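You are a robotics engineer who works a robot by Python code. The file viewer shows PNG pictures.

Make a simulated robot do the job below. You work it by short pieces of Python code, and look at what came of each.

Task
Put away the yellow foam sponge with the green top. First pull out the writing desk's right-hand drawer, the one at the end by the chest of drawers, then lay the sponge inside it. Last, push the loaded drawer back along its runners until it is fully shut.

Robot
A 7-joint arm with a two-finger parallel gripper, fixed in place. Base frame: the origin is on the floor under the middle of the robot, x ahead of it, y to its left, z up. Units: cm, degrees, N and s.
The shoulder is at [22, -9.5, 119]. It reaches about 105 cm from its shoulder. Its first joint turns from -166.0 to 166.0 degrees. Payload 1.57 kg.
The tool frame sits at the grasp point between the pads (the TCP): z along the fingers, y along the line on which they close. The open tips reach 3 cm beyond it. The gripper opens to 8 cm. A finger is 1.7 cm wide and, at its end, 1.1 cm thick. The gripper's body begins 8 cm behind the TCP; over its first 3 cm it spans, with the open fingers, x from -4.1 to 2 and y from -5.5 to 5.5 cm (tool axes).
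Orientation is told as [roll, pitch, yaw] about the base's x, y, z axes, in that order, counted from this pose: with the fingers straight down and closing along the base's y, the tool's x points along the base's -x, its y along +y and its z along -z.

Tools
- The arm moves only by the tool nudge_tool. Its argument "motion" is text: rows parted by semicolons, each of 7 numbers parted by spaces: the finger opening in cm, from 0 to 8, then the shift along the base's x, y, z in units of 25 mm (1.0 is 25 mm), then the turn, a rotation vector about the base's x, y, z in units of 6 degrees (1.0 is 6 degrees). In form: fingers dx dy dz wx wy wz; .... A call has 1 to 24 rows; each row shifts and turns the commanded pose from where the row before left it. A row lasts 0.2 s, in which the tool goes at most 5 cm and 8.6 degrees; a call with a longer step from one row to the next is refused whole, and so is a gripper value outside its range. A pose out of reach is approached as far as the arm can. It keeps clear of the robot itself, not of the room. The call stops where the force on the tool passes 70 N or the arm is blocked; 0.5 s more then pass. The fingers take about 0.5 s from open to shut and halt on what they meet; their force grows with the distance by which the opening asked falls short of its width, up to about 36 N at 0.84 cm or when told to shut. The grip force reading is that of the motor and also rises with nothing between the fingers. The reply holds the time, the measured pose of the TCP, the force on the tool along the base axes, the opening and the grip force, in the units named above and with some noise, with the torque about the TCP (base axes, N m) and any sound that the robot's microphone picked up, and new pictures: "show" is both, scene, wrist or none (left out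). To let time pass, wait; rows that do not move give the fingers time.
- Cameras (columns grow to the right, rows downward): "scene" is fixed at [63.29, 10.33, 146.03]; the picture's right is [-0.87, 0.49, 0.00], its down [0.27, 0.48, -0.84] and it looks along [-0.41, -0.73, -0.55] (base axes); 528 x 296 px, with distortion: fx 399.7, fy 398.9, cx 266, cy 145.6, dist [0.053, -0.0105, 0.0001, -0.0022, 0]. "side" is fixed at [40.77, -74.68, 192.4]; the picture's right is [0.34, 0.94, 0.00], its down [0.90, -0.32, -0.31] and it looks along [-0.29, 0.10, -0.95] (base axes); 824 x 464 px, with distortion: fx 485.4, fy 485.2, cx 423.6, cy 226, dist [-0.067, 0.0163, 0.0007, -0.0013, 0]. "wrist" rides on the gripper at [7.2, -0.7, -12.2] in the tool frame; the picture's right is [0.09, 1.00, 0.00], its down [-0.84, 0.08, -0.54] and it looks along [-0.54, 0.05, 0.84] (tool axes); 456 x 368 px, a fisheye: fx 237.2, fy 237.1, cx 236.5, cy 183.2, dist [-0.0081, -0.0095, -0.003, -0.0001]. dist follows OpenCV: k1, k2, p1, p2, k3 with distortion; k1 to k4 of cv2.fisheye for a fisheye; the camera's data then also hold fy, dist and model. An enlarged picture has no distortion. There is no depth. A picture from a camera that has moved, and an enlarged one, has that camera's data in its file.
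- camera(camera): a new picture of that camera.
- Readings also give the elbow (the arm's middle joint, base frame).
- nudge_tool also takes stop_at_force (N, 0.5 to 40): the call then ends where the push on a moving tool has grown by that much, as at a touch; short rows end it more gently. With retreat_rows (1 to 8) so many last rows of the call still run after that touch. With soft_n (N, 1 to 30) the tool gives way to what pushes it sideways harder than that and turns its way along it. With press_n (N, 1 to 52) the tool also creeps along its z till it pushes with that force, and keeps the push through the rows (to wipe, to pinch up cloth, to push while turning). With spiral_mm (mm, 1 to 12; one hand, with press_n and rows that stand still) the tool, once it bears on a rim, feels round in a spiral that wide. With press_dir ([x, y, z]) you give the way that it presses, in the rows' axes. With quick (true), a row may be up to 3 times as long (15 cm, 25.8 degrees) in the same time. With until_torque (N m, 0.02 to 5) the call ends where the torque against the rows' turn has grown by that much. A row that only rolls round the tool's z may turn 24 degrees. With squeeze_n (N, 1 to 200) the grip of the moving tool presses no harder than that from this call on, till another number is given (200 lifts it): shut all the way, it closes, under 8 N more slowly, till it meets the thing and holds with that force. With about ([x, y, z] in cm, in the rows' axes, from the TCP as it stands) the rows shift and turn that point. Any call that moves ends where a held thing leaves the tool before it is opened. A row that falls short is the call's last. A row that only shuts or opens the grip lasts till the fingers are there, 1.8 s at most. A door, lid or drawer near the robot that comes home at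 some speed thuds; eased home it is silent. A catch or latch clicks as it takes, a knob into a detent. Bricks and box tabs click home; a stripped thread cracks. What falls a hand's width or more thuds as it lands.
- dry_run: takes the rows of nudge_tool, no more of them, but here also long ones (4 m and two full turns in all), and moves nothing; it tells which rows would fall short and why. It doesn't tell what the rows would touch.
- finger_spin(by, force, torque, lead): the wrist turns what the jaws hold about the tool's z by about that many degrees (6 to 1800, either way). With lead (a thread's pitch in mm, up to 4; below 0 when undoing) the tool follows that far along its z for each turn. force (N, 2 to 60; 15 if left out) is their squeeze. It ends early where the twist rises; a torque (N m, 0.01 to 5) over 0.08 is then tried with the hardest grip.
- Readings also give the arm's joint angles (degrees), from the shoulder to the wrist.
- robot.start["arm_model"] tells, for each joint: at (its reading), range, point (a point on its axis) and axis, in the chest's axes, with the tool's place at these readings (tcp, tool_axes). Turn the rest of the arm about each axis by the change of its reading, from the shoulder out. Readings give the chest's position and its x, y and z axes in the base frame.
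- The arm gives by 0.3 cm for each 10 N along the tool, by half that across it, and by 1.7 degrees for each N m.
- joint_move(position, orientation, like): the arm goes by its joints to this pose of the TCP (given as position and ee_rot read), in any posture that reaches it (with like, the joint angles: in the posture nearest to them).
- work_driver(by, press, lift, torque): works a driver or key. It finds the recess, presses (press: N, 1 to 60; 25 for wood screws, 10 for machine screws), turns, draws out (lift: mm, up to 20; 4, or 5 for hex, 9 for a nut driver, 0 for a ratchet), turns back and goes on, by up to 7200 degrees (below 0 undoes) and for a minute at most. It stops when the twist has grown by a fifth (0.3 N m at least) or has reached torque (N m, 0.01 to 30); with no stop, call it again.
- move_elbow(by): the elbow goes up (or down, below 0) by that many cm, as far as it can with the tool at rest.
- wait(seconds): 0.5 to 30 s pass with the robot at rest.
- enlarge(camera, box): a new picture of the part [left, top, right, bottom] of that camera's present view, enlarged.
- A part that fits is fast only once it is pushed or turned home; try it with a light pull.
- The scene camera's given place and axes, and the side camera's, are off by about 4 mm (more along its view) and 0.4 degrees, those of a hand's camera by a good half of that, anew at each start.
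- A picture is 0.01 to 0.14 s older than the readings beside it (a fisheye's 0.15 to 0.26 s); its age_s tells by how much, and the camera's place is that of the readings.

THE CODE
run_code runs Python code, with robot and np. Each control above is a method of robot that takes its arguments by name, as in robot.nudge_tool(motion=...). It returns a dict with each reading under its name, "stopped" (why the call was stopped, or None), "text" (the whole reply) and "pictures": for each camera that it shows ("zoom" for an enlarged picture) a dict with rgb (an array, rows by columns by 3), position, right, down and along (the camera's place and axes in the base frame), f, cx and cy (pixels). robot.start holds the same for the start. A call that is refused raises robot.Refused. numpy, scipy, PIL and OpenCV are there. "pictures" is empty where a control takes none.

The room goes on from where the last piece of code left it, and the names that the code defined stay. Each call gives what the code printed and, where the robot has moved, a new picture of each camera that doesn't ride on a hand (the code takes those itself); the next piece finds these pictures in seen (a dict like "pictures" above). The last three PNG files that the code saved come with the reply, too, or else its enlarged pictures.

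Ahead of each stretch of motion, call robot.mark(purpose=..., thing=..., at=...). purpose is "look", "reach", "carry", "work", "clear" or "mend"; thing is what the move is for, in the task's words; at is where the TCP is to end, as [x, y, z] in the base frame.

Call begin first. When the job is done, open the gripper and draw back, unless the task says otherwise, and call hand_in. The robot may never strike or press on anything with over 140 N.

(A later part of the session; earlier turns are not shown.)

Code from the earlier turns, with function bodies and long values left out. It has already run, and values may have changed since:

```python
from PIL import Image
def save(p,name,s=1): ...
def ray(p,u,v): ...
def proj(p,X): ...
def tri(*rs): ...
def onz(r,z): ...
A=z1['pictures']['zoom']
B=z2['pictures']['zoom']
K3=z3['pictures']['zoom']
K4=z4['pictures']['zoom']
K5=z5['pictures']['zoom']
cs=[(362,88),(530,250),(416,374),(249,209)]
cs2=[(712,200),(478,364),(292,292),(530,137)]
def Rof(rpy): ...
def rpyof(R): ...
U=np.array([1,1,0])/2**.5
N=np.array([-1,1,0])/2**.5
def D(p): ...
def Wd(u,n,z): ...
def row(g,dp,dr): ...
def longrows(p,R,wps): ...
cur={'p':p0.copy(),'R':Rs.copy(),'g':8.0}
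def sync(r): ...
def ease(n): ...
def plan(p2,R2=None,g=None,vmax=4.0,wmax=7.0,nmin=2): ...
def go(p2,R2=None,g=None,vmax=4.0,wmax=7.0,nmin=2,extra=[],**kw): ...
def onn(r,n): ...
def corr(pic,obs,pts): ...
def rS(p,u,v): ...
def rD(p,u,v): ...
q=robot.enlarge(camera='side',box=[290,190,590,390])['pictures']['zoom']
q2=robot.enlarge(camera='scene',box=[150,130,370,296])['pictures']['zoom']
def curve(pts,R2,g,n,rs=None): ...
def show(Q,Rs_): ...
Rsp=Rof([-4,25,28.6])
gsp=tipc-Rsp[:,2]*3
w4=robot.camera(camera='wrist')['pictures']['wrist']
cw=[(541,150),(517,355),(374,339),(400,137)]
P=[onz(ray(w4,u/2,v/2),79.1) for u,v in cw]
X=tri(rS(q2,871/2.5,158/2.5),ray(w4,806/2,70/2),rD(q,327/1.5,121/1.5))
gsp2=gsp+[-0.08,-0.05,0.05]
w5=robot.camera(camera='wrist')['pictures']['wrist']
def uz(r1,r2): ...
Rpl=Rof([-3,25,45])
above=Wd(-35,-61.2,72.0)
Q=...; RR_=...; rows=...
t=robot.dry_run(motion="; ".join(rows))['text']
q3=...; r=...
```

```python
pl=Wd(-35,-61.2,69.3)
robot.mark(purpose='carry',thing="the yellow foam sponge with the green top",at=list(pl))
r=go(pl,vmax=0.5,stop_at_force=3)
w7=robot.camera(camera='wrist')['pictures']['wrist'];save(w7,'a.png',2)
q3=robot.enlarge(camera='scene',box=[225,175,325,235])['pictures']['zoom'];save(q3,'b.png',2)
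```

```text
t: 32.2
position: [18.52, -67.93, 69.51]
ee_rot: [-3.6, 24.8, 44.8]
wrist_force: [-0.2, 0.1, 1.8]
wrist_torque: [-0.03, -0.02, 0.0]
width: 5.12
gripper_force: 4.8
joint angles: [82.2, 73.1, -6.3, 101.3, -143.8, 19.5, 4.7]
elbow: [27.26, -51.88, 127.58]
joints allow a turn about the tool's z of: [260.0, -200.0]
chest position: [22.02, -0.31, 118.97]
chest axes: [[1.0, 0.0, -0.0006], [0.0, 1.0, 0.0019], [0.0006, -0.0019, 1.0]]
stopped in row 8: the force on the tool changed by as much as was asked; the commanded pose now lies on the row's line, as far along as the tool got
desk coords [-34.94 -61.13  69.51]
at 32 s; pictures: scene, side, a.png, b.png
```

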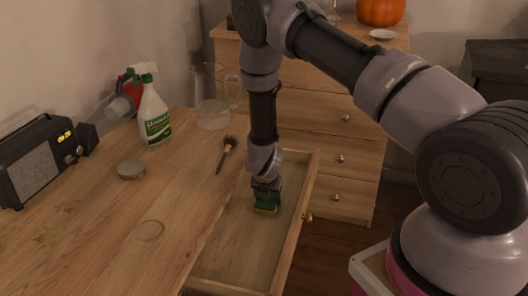

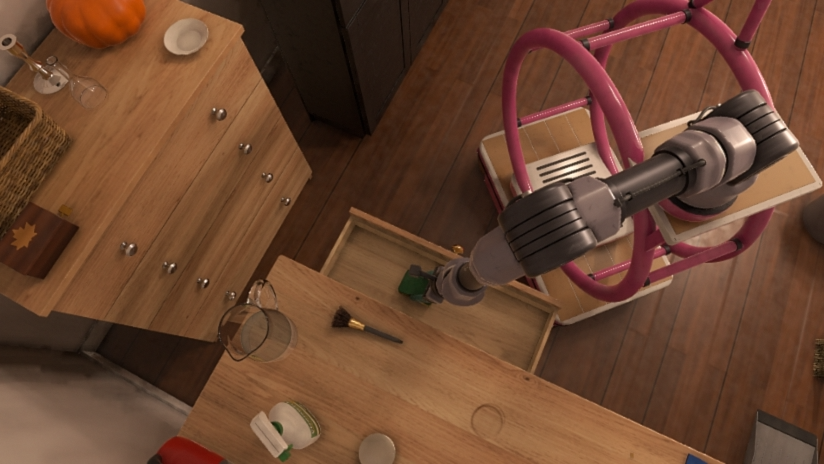

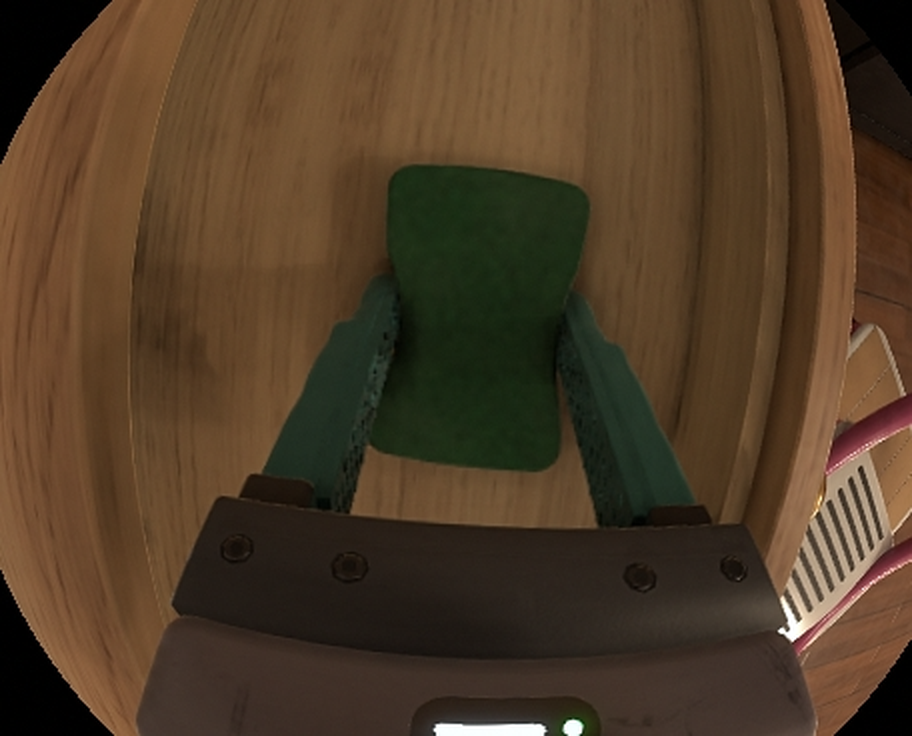

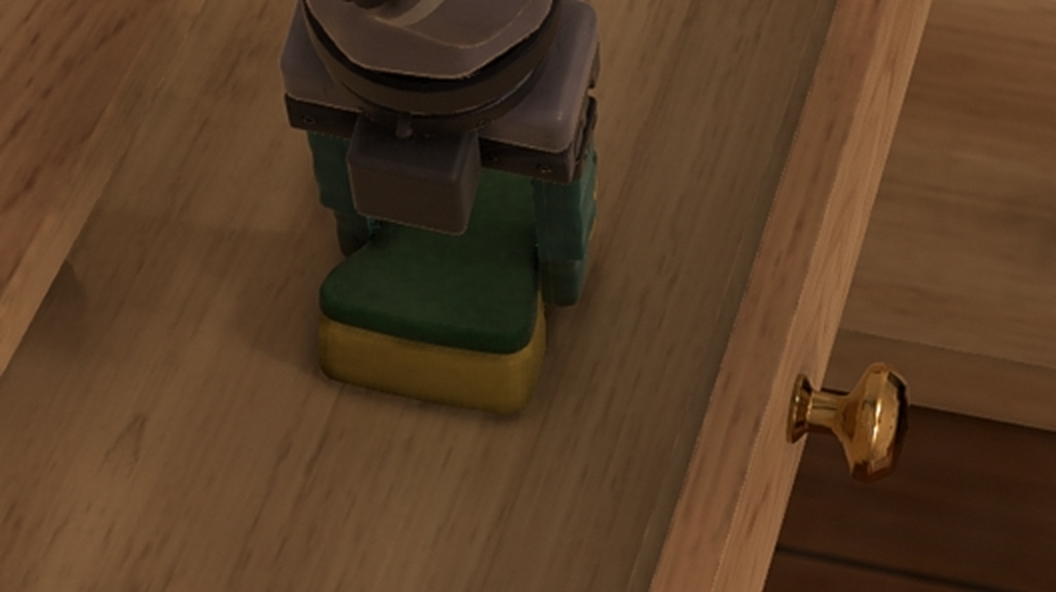

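```python
Rp=Rof([0,-62,-45])
tipf=Wd(-30.75,-48.3,68.0)
pp0=tipf-Rp[:,2]*3;print(D(pp0))
n=23
rows,Q,RR_=curve([Wd(-34.6,-61,75),Wd(-33.5,-56.5,80.5),Wd(-31.8,-47,80),Wd(-30.8,-43,74),pp0],Rp,[8]*8+[5.5]*(n-8),n,rs=[0.04,0.27,0.62,0.92,1])
show(Q,RR_)
print(robot.dry_run(motion="; ".join(rows+[row(5.5,-25.5*N,[0,0,0])]))['text'])
```

```text
[-30.75 -45.65  69.41]
max step 2.04 9.79
[-34.94 -61.13  69.51] tips [-36.3  -56.82  66.54] [-36.09 -65.8   67.05] cam [-37.53 -61.05  84.17]
[-34.9  -61.21  70.38] tips [-36.25 -56.9   67.4 ] [-36.06 -65.89  67.93] cam [-37.52 -61.11  85.04]
[-34.86 -61.28  71.44] tips [-36.16 -56.99  68.42] [-36.03 -65.97  69.  ] cam [-37.55 -61.09  86.07]
[-34.79 -61.31  72.64] tips [-36.02 -57.03  69.57] [-35.98 -66.    70.24] cam [-37.64 -60.94  87.25]
[-34.7  -61.21  73.97] tips [-35.81 -56.95  70.82] [-35.93 -65.92  71.62] cam [-37.77 -60.58  88.53]
[-34.56 -60.88  75.39] tips [-35.51 -56.67  72.14] [-35.84 -65.61  73.1 ] cam [-37.92 -59.9   89.86]
[-34.36 -60.24  76.84] tips [-34.98 -56.12  73.38] [-35.75 -65.    74.69] cam [-38.3  -58.51  91.09]
[-34.1  -59.26  78.25] tips [-34.21 -55.35  74.51] [-35.68 -64.05  76.29] cam [-38.84 -56.36  92.06]
[-33.81 -57.98  79.51] tips [-33.29 -54.38  75.51] [-35.63 -62.77  77.78] cam [-39.35 -53.64  92.63]
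[-33.49 -56.43  80.54] tips [-32.35 -53.2   76.35] [-35.56 -61.19  79.  ] cam [-39.65 -50.67  92.8 ]
[-33.16 -54.69  81.22] tips [-31.46 -51.87  76.92] [-35.48 -59.38  79.85] cam [-39.74 -47.59  92.53]
[-32.82 -52.82  81.52] tips [-30.57 -50.48  77.2 ] [-35.42 -57.4   80.3 ] cam [-39.65 -44.38  91.71]
[-32.49 -50.89  81.44] tips [-29.71 -49.09  77.16] [-35.36 -55.33  80.33] cam [-39.35 -41.15  90.36]
[-32.16 -48.98  80.96] tips [-28.89 -47.77  76.83] [-35.31 -53.25  79.94] cam [-38.84 -38.02  88.5 ]
[-31.83 -47.17  80.11] tips [-28.14 -46.58  76.2 ] [-35.26 -51.24  79.13] cam [-38.11 -35.11  86.17]
[-31.52 -45.54  78.91] tips [-27.45 -45.64  75.35] [-35.23 -49.36  77.94] cam [-37.1  -32.47  83.33]
[-31.23 -44.23  77.5 ] tips [-26.88 -45.07  74.41] [-35.21 -47.75  76.49] cam [-35.81 -30.32  80.14]
[-31.01 -43.36  76.01] tips [-26.49 -44.84  73.42] [-35.2  -46.59  74.91] cam [-34.46 -28.92  77.09]
[-30.84 -43.    74.56] tips [-26.29 -44.93  72.38] [-35.17 -46.02  73.36] cam [-33.35 -28.32  74.54]
[-30.76 -43.15  73.23] tips [-26.2  -45.35  71.31] [-35.15 -46.04  71.96] cam [-32.65 -28.4   72.56]
[-30.72 -43.67  72.05] tips [-26.18 -46.06  70.34] [-35.17 -46.46  70.72] cam [-32.13 -28.9   70.91]
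[-30.72 -44.36  71.02] tips [-26.2  -46.88  69.46] [-35.2  -47.07  69.65] cam [-31.76 -29.58  69.54]
[-30.74 -45.05  70.13] tips [-26.23 -47.66  68.68] [-35.23 -47.72  68.74] cam [-31.55 -30.28  68.45]
[-30.75 -45.65  69.41] tips [-26.25 -48.3   68.  ] [-35.25 -48.3   68.  ] cam [-31.45 -30.89  67.63]
every row is in reach
at 32 s; pictures: scene, side
```

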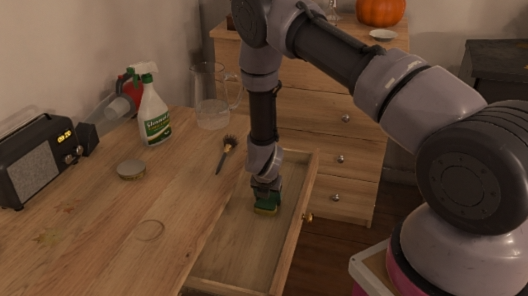

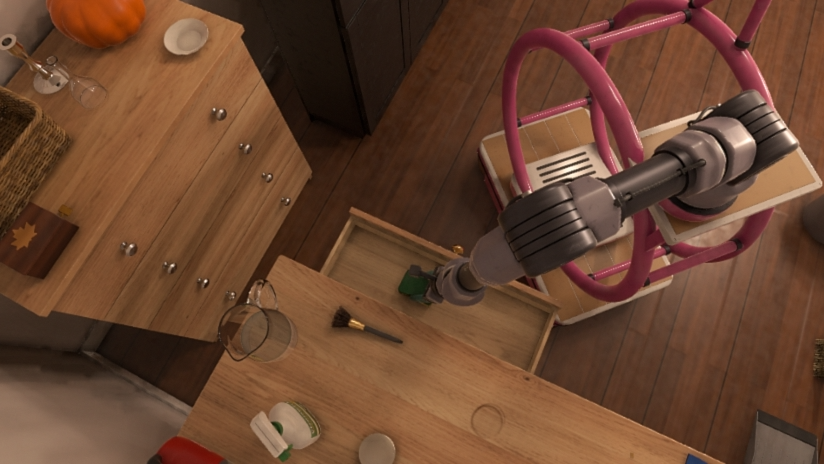

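```python
n=24
rows,Q,RR_=curve([Wd(-34.6,-61,75.5),Wd(-33.5,-56.5,81.3),Wd(-31.8,-47,80.5),Wd(-30.8,-43,74),pp0],Rp,[8]*8+[5.5]*(n-8),n,rs=[0.07,0.34,0.66,0.93,1])
t=robot.dry_run(motion="; ".join(rows))['text'];print(t)
if t.startswith('every'):
    robot.mark(purpose='clear',thing="the yellow foam sponge with the green top",at=list(cur['p']))
    r=robot.nudge_tool(motion=row(8,[0,0,0],[0,0,0]));print(r['width'],r['wrist_force'])
    assert r['width']>7.5
    robot.mark(purpose='reach',thing="the desk's right-hand drawer",at=list(pp0))
    r=robot.nudge_tool(motion="; ".join(rows),squeeze_n=200);print(r['text']);sync(r);cur['g']=5.5;print(D(r['position']))
    w8=robot.camera(camera='wrist')['pictures']['wrist'];save(w8,'a.png',2)
    q3=robot.enlarge(camera='scene',box=[220,160,380,250])['pictures']['zoom'];save(q3,'b.png',2)
```

```text
max step 2.03 8.71
every row is in reach
7.97 [-0.3, 0.2, 0.8]
Traceback (most recent call last):
  File "code20", line 10, in <module>
    r=robot.nudge_tool(motion="; ".join(rows),squeeze_n=200);print(r['text']);sync(r);cur['g']=5.5;print(D(r['position']))
Refused: row 9 steps farther than a row can; nothing moved
at 33 s; pictures: scene, side
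```

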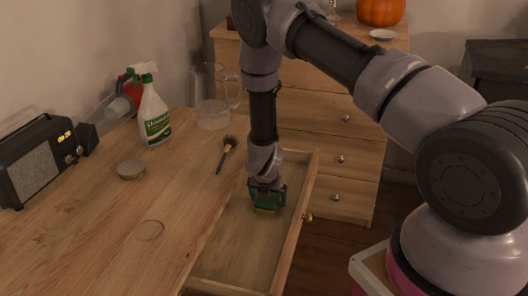

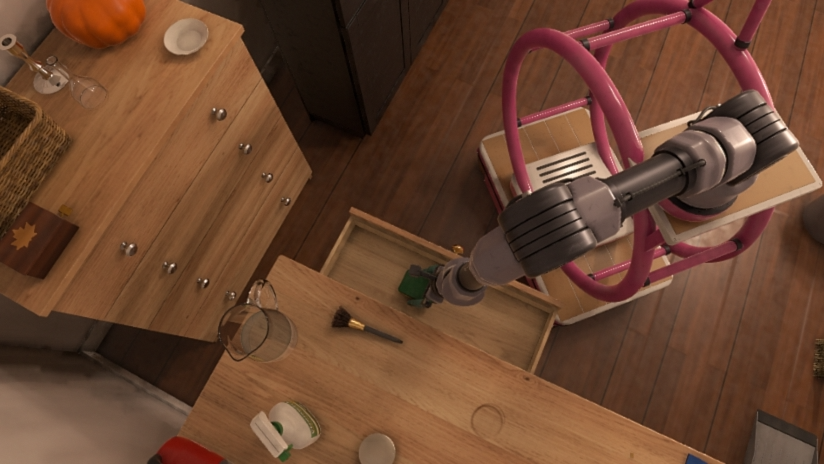

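```python
rows,Q,RR_=curve([Wd(-34.6,-61,75.5),Wd(-33.5,-56.5,81.3),Wd(-31.8,-47,80.5),Wd(-30.8,-43,74),pp0],Rp,[8]*8+[5.5]*(n-8),n,rs=[0.07,0.31,0.62,0.90,1])
t=robot.dry_run(motion="; ".join(rows))['text'];print(t)
if t.startswith('every'):
    robot.mark(purpose='reach',thing="the desk's right-hand drawer",at=list(pp0))
    r=robot.nudge_tool(motion="; ".join(rows),squeeze_n=200);print(r['text']);sync(r);cur['g']=5.5;print(D(r['position']))
    w8=robot.camera(camera='wrist')['pictures']['wrist'];save(w8,'a.png',2)
    q3=robot.enlarge(camera='scene',box=[220,160,380,250])['pictures']['zoom'];save(q3,'b.png',2)
```

```text
max step 2.03 8.12
every row is in reach
t: 38.5
position: [10.48, -54.18, 69.47]
ee_rot: [-0.3, -61.9, -44.5]
wrist_force: [-0.7, 0.2, -0.7]
wrist_torque: [-0.01, -0.02, 0.01]
width: 5.48
gripper_force: 0.0
joint angles: [157.7, 91.5, 26.0, 106.7, -90.0, -37.0, -4.3]
elbow: [-17.27, -27.72, 114.21]
joints allow a turn about the tool's z of: [170.0, -170.0]
chest position: [22.02, -0.24, 118.97]
chest axes: [[1.0, 0.0, -0.0002], [0.0, 1.0, 0.0013], [0.0002, -0.0013, 1.0]]
[-30.9  -45.72  69.47]
at 38 s; pictures: scene, side, a.png, b.png
```

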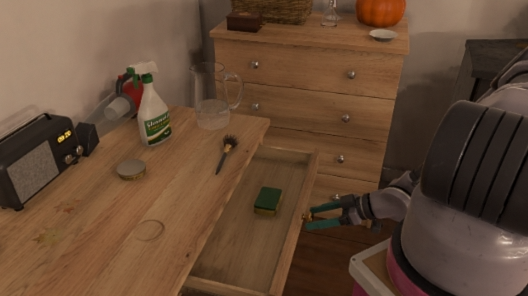

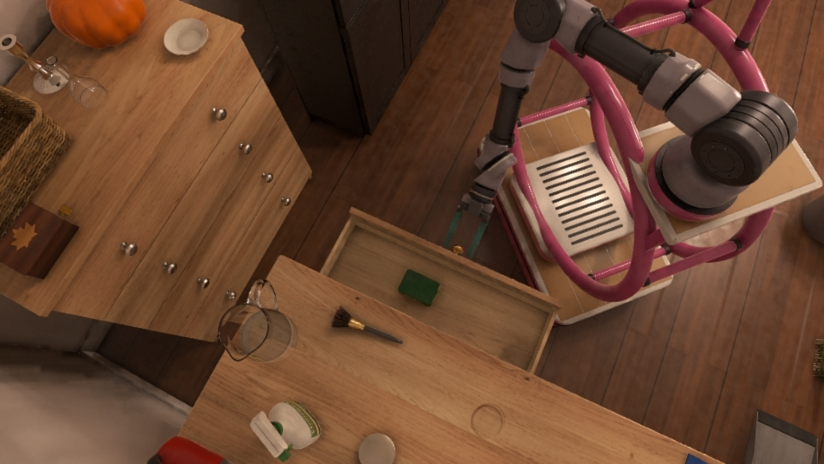

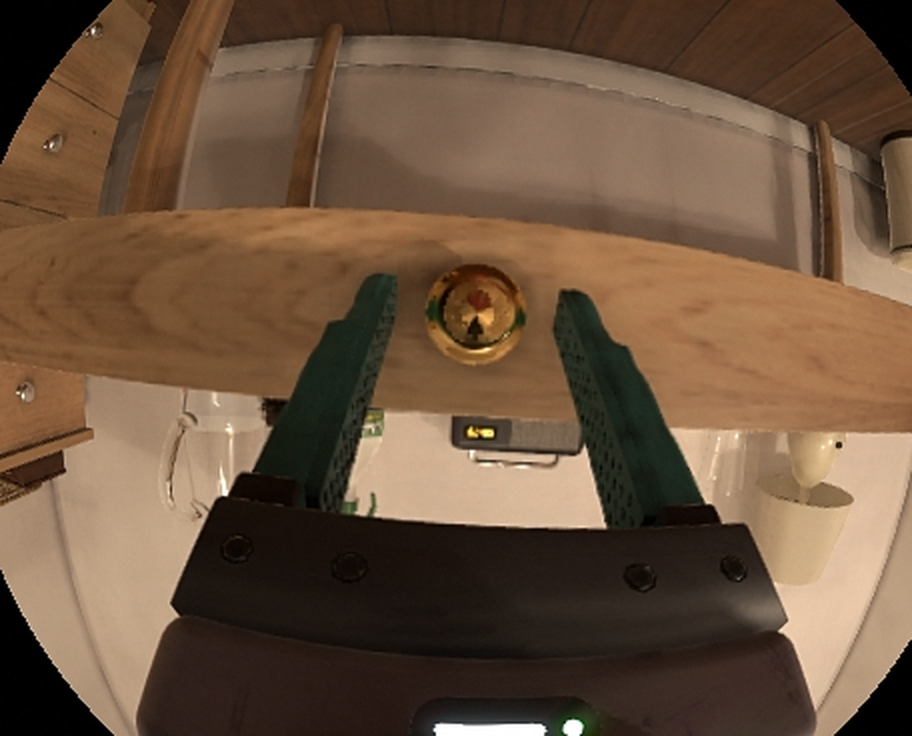

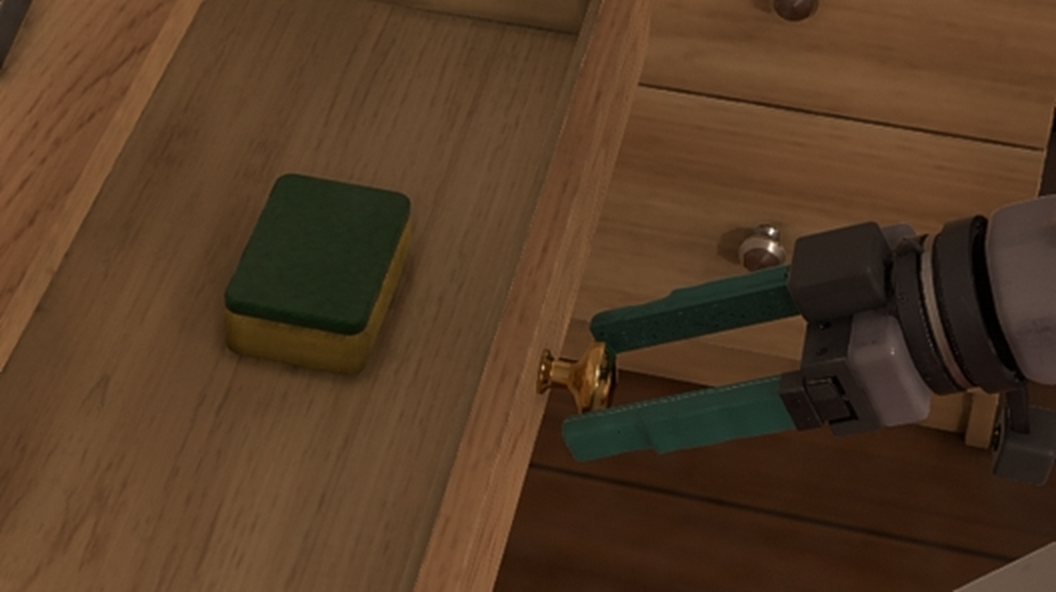

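```python
robot.mark(purpose='work',thing="the loaded drawer",at=list(Wd(-30.75,-70.8,69.45)))
r=go(Wd(-30.75,-69.0,69.45),Rp,vmax=1.5)
if not r['stopped'] and np.linalg.norm(r['wrist_force'])<25:
    r=go(Wd(-30.75,-72.2,69.45),Rp,vmax=0.3,stop_at_force=12)
w9=robot.camera(camera='wrist')['pictures']['wrist'];save(w9,'a.png',2)
q3=robot.enlarge(camera='scene',box=[190,175,278,225])['pictures']['zoom'];save(q3,'b.png',2)
```

```text
t: 42.8
position: [26.59, -70.14, 69.37]
ee_rot: [-0.5, -61.7, -44.7]
wrist_force: [-10.5, 7.1, 2.3]
wrist_torque: [-0.04, 0.11, -0.01]
width: 5.48
gripper_force: 0.1
joint angles: [132.7, 95.3, 35.4, 95.3, -61.7, -32.9, -15.5]
elbow: [-5.3, -42.85, 111.58]
joints allow a turn about the tool's z of: [240.0, -270.0]
chest position: [22.01, -0.25, 118.97]
chest axes: [[1.0, -0.0001, -0.0002], [0.0001, 1.0, 0.0015], [0.0002, -0.0015, 1.0]]
desk coords [-30.79 -68.4   69.37]
t: 45.7
position: [28.21, -71.52, 69.25]
ee_rot: [-0.4, -61.8, -44.7]
wrist_force: [-4.2, 4.3, 2.1]
wrist_torque: [-0.06, 0.05, -0.22]
width: 5.51
gripper_force: 0.3
joint angles: [130.6, 95.7, 36.1, 93.4, -60.7, -32.4, -15.3]
elbow: [-4.0, -43.74, 111.3]
joints allow a turn about the tool's z of: [260.0, -270.0]
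chest position: [22.04, -0.29, 118.97]
chest axes: [[1.0, 0.0002, -0.0003], [-0.0002, 1.0, 0.0017], [0.0003, -0.0017, 1.0]]
heard: click
stopped in row 12: the force on the tool changed by as much as was asked; the commanded pose now lies on the row's line, as far along as the tool got
desk coords [-30.62 -70.52  69.25]
at 46 s; pictures: scene, side, a.png, b.png
```

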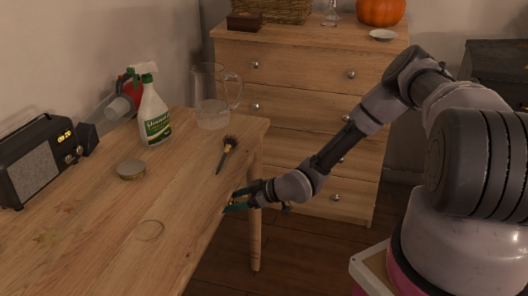

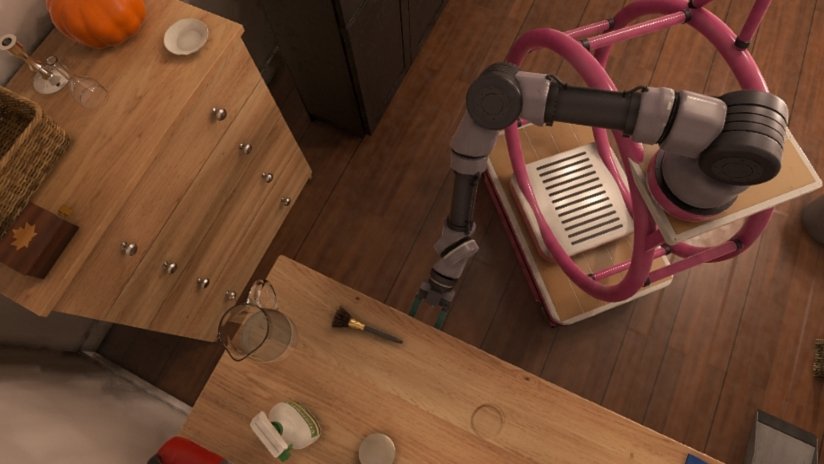

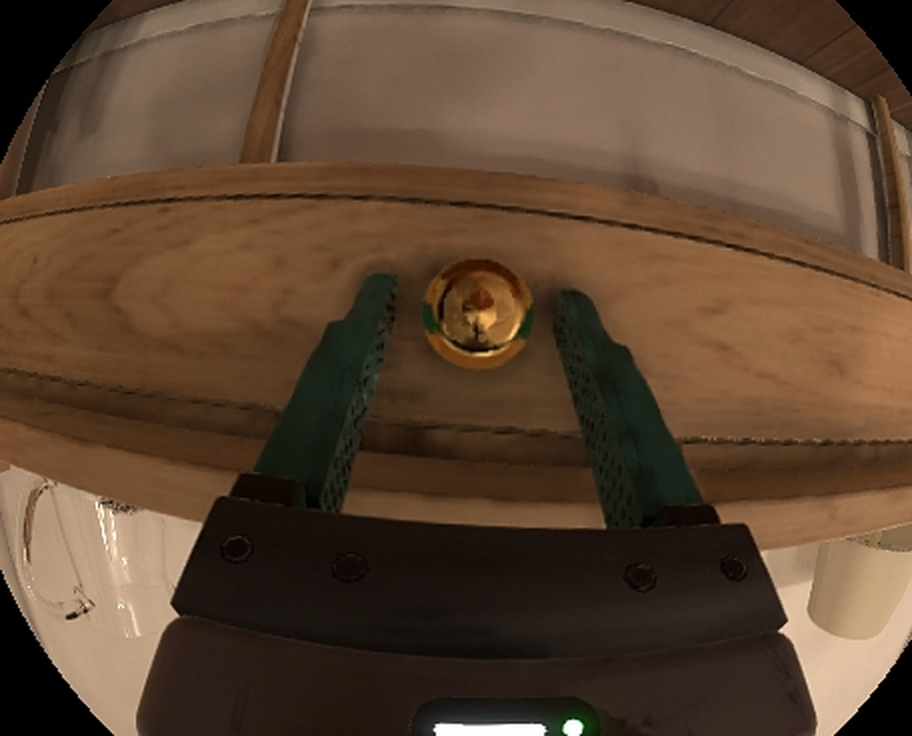

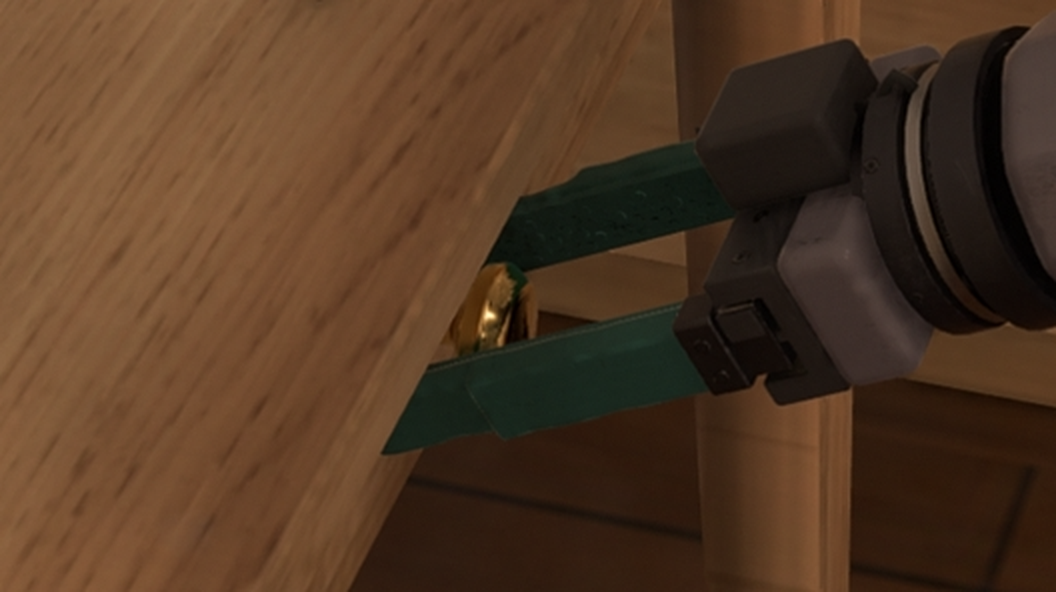

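```python
end=Wd(-30.7,-54,77)
robot.mark(purpose='clear',thing="the shut drawer",at=list(end))
r=go(end,Rp,8,vmax=3)
w10=robot.camera(camera='wrist')['pictures']['wrist'];save(w10,'a.png',2)
q4=robot.enlarge(camera='scene',box=[190,175,278,225])['pictures']['zoom']
Image.fromarray(np.vstack([K3['rgb'],q4['rgb']])).resize((792,888)).save('b.png')
q5=robot.enlarge(camera='side',box=[200,240,480,464])['pictures']['zoom']
Image.fromarray(np.vstack([B['rgb'],q5['rgb']])).save('c.png')
```

```text
t: 47.6
position: [16.63, -60.0, 77.12]
ee_rot: [0.1, -62.2, -45.1]
wrist_force: [0.8, -0.2, -0.1]
wrist_torque: [0.02, -0.03, 0.02]
width: 8.01
gripper_force: 0.1
joint angles: [148.3, 83.0, 30.3, 113.9, -70.2, -37.1, -11.8]
elbow: [-14.23, -34.4, 120.67]
joints allow a turn about the tool's z of: [200.0, -280.0]
chest position: [22.02, -0.25, 118.97]
chest axes: [[1.0, 0.0001, -0.0003], [-0.0001, 1.0, 0.0015], [0.0003, -0.0015, 1.0]]
desk coords [-30.67 -54.19  77.12]
at 48 s; pictures: scene, side, a.png, b.png, c.png
```

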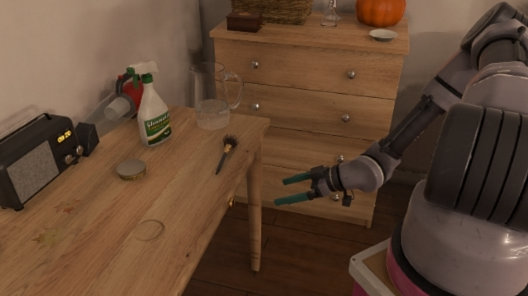

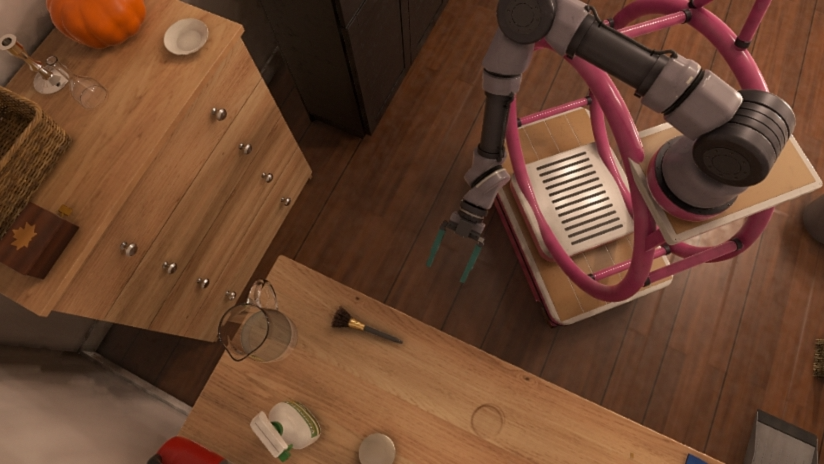

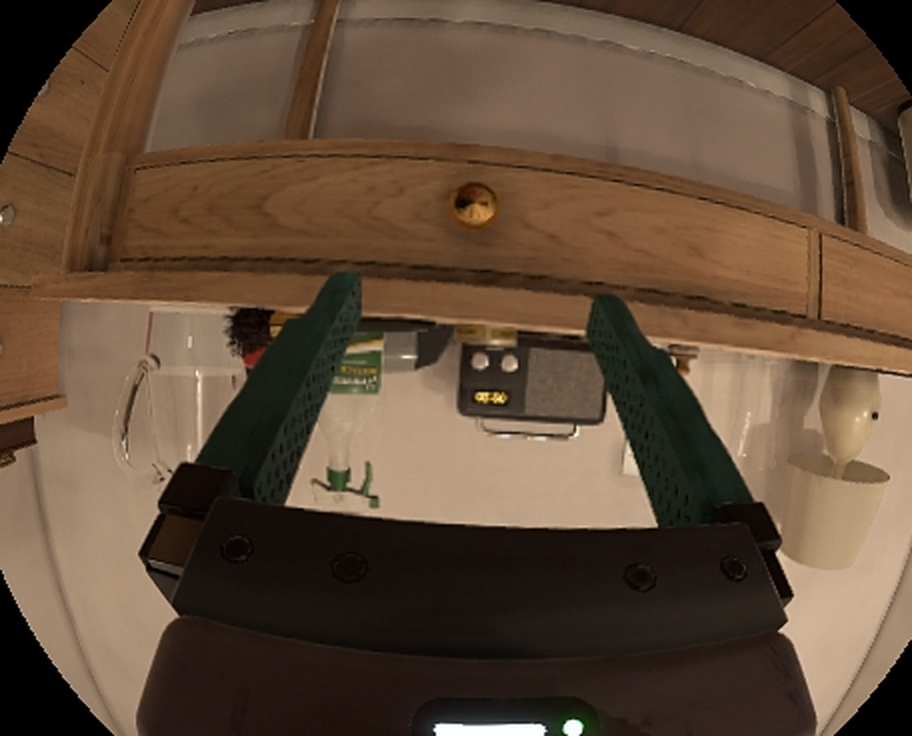

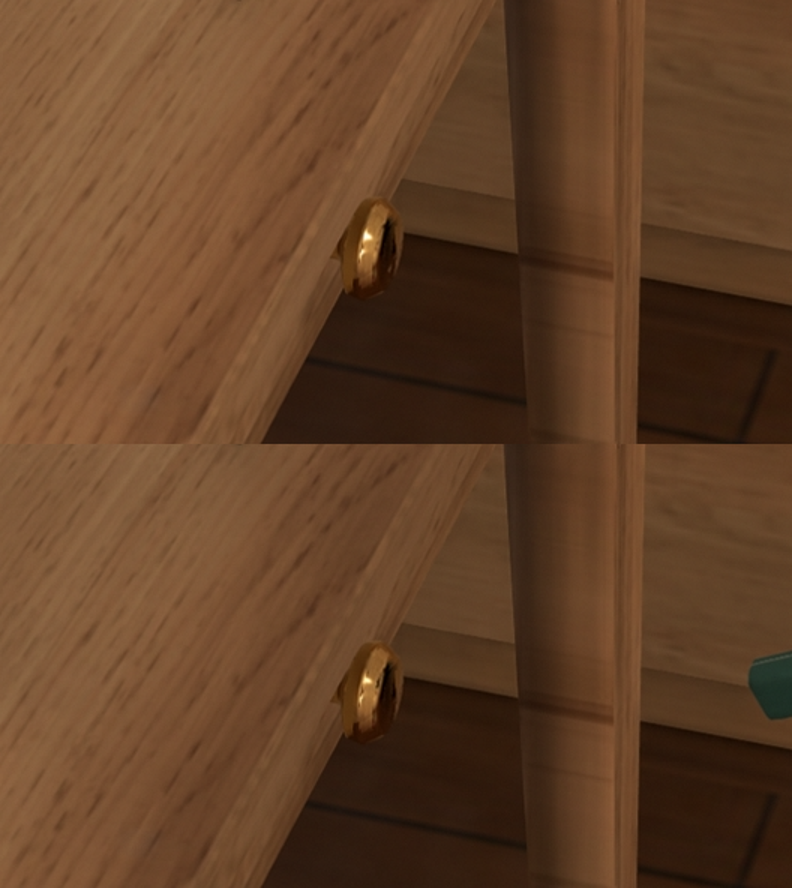

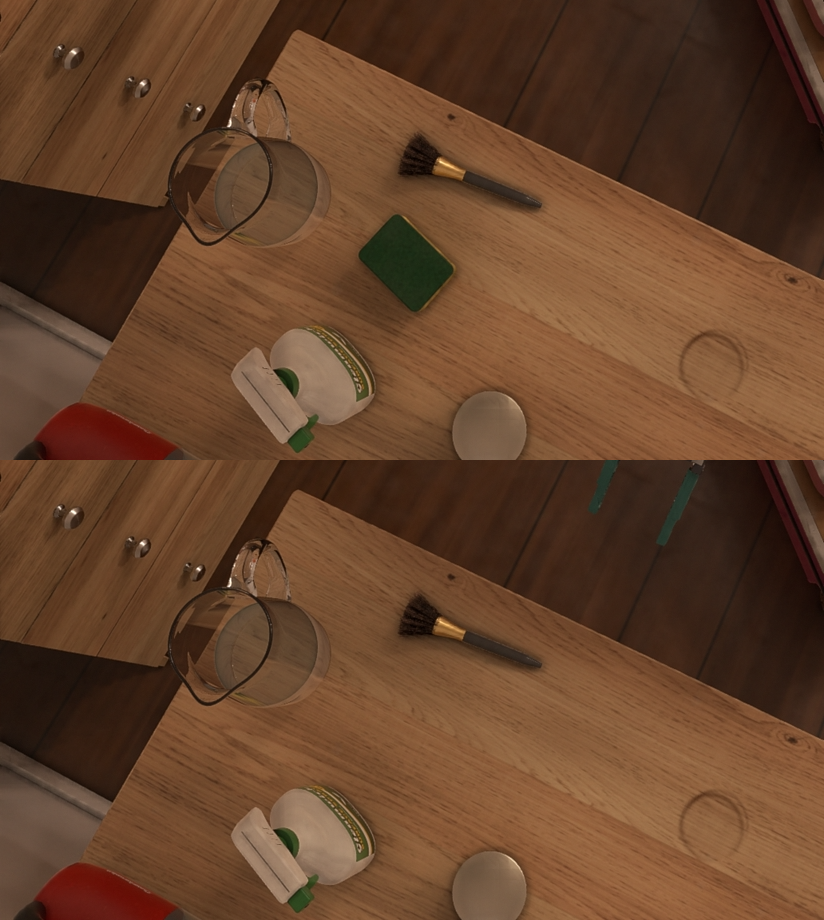

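Request:
hand_in()

```text
Handed in.
```

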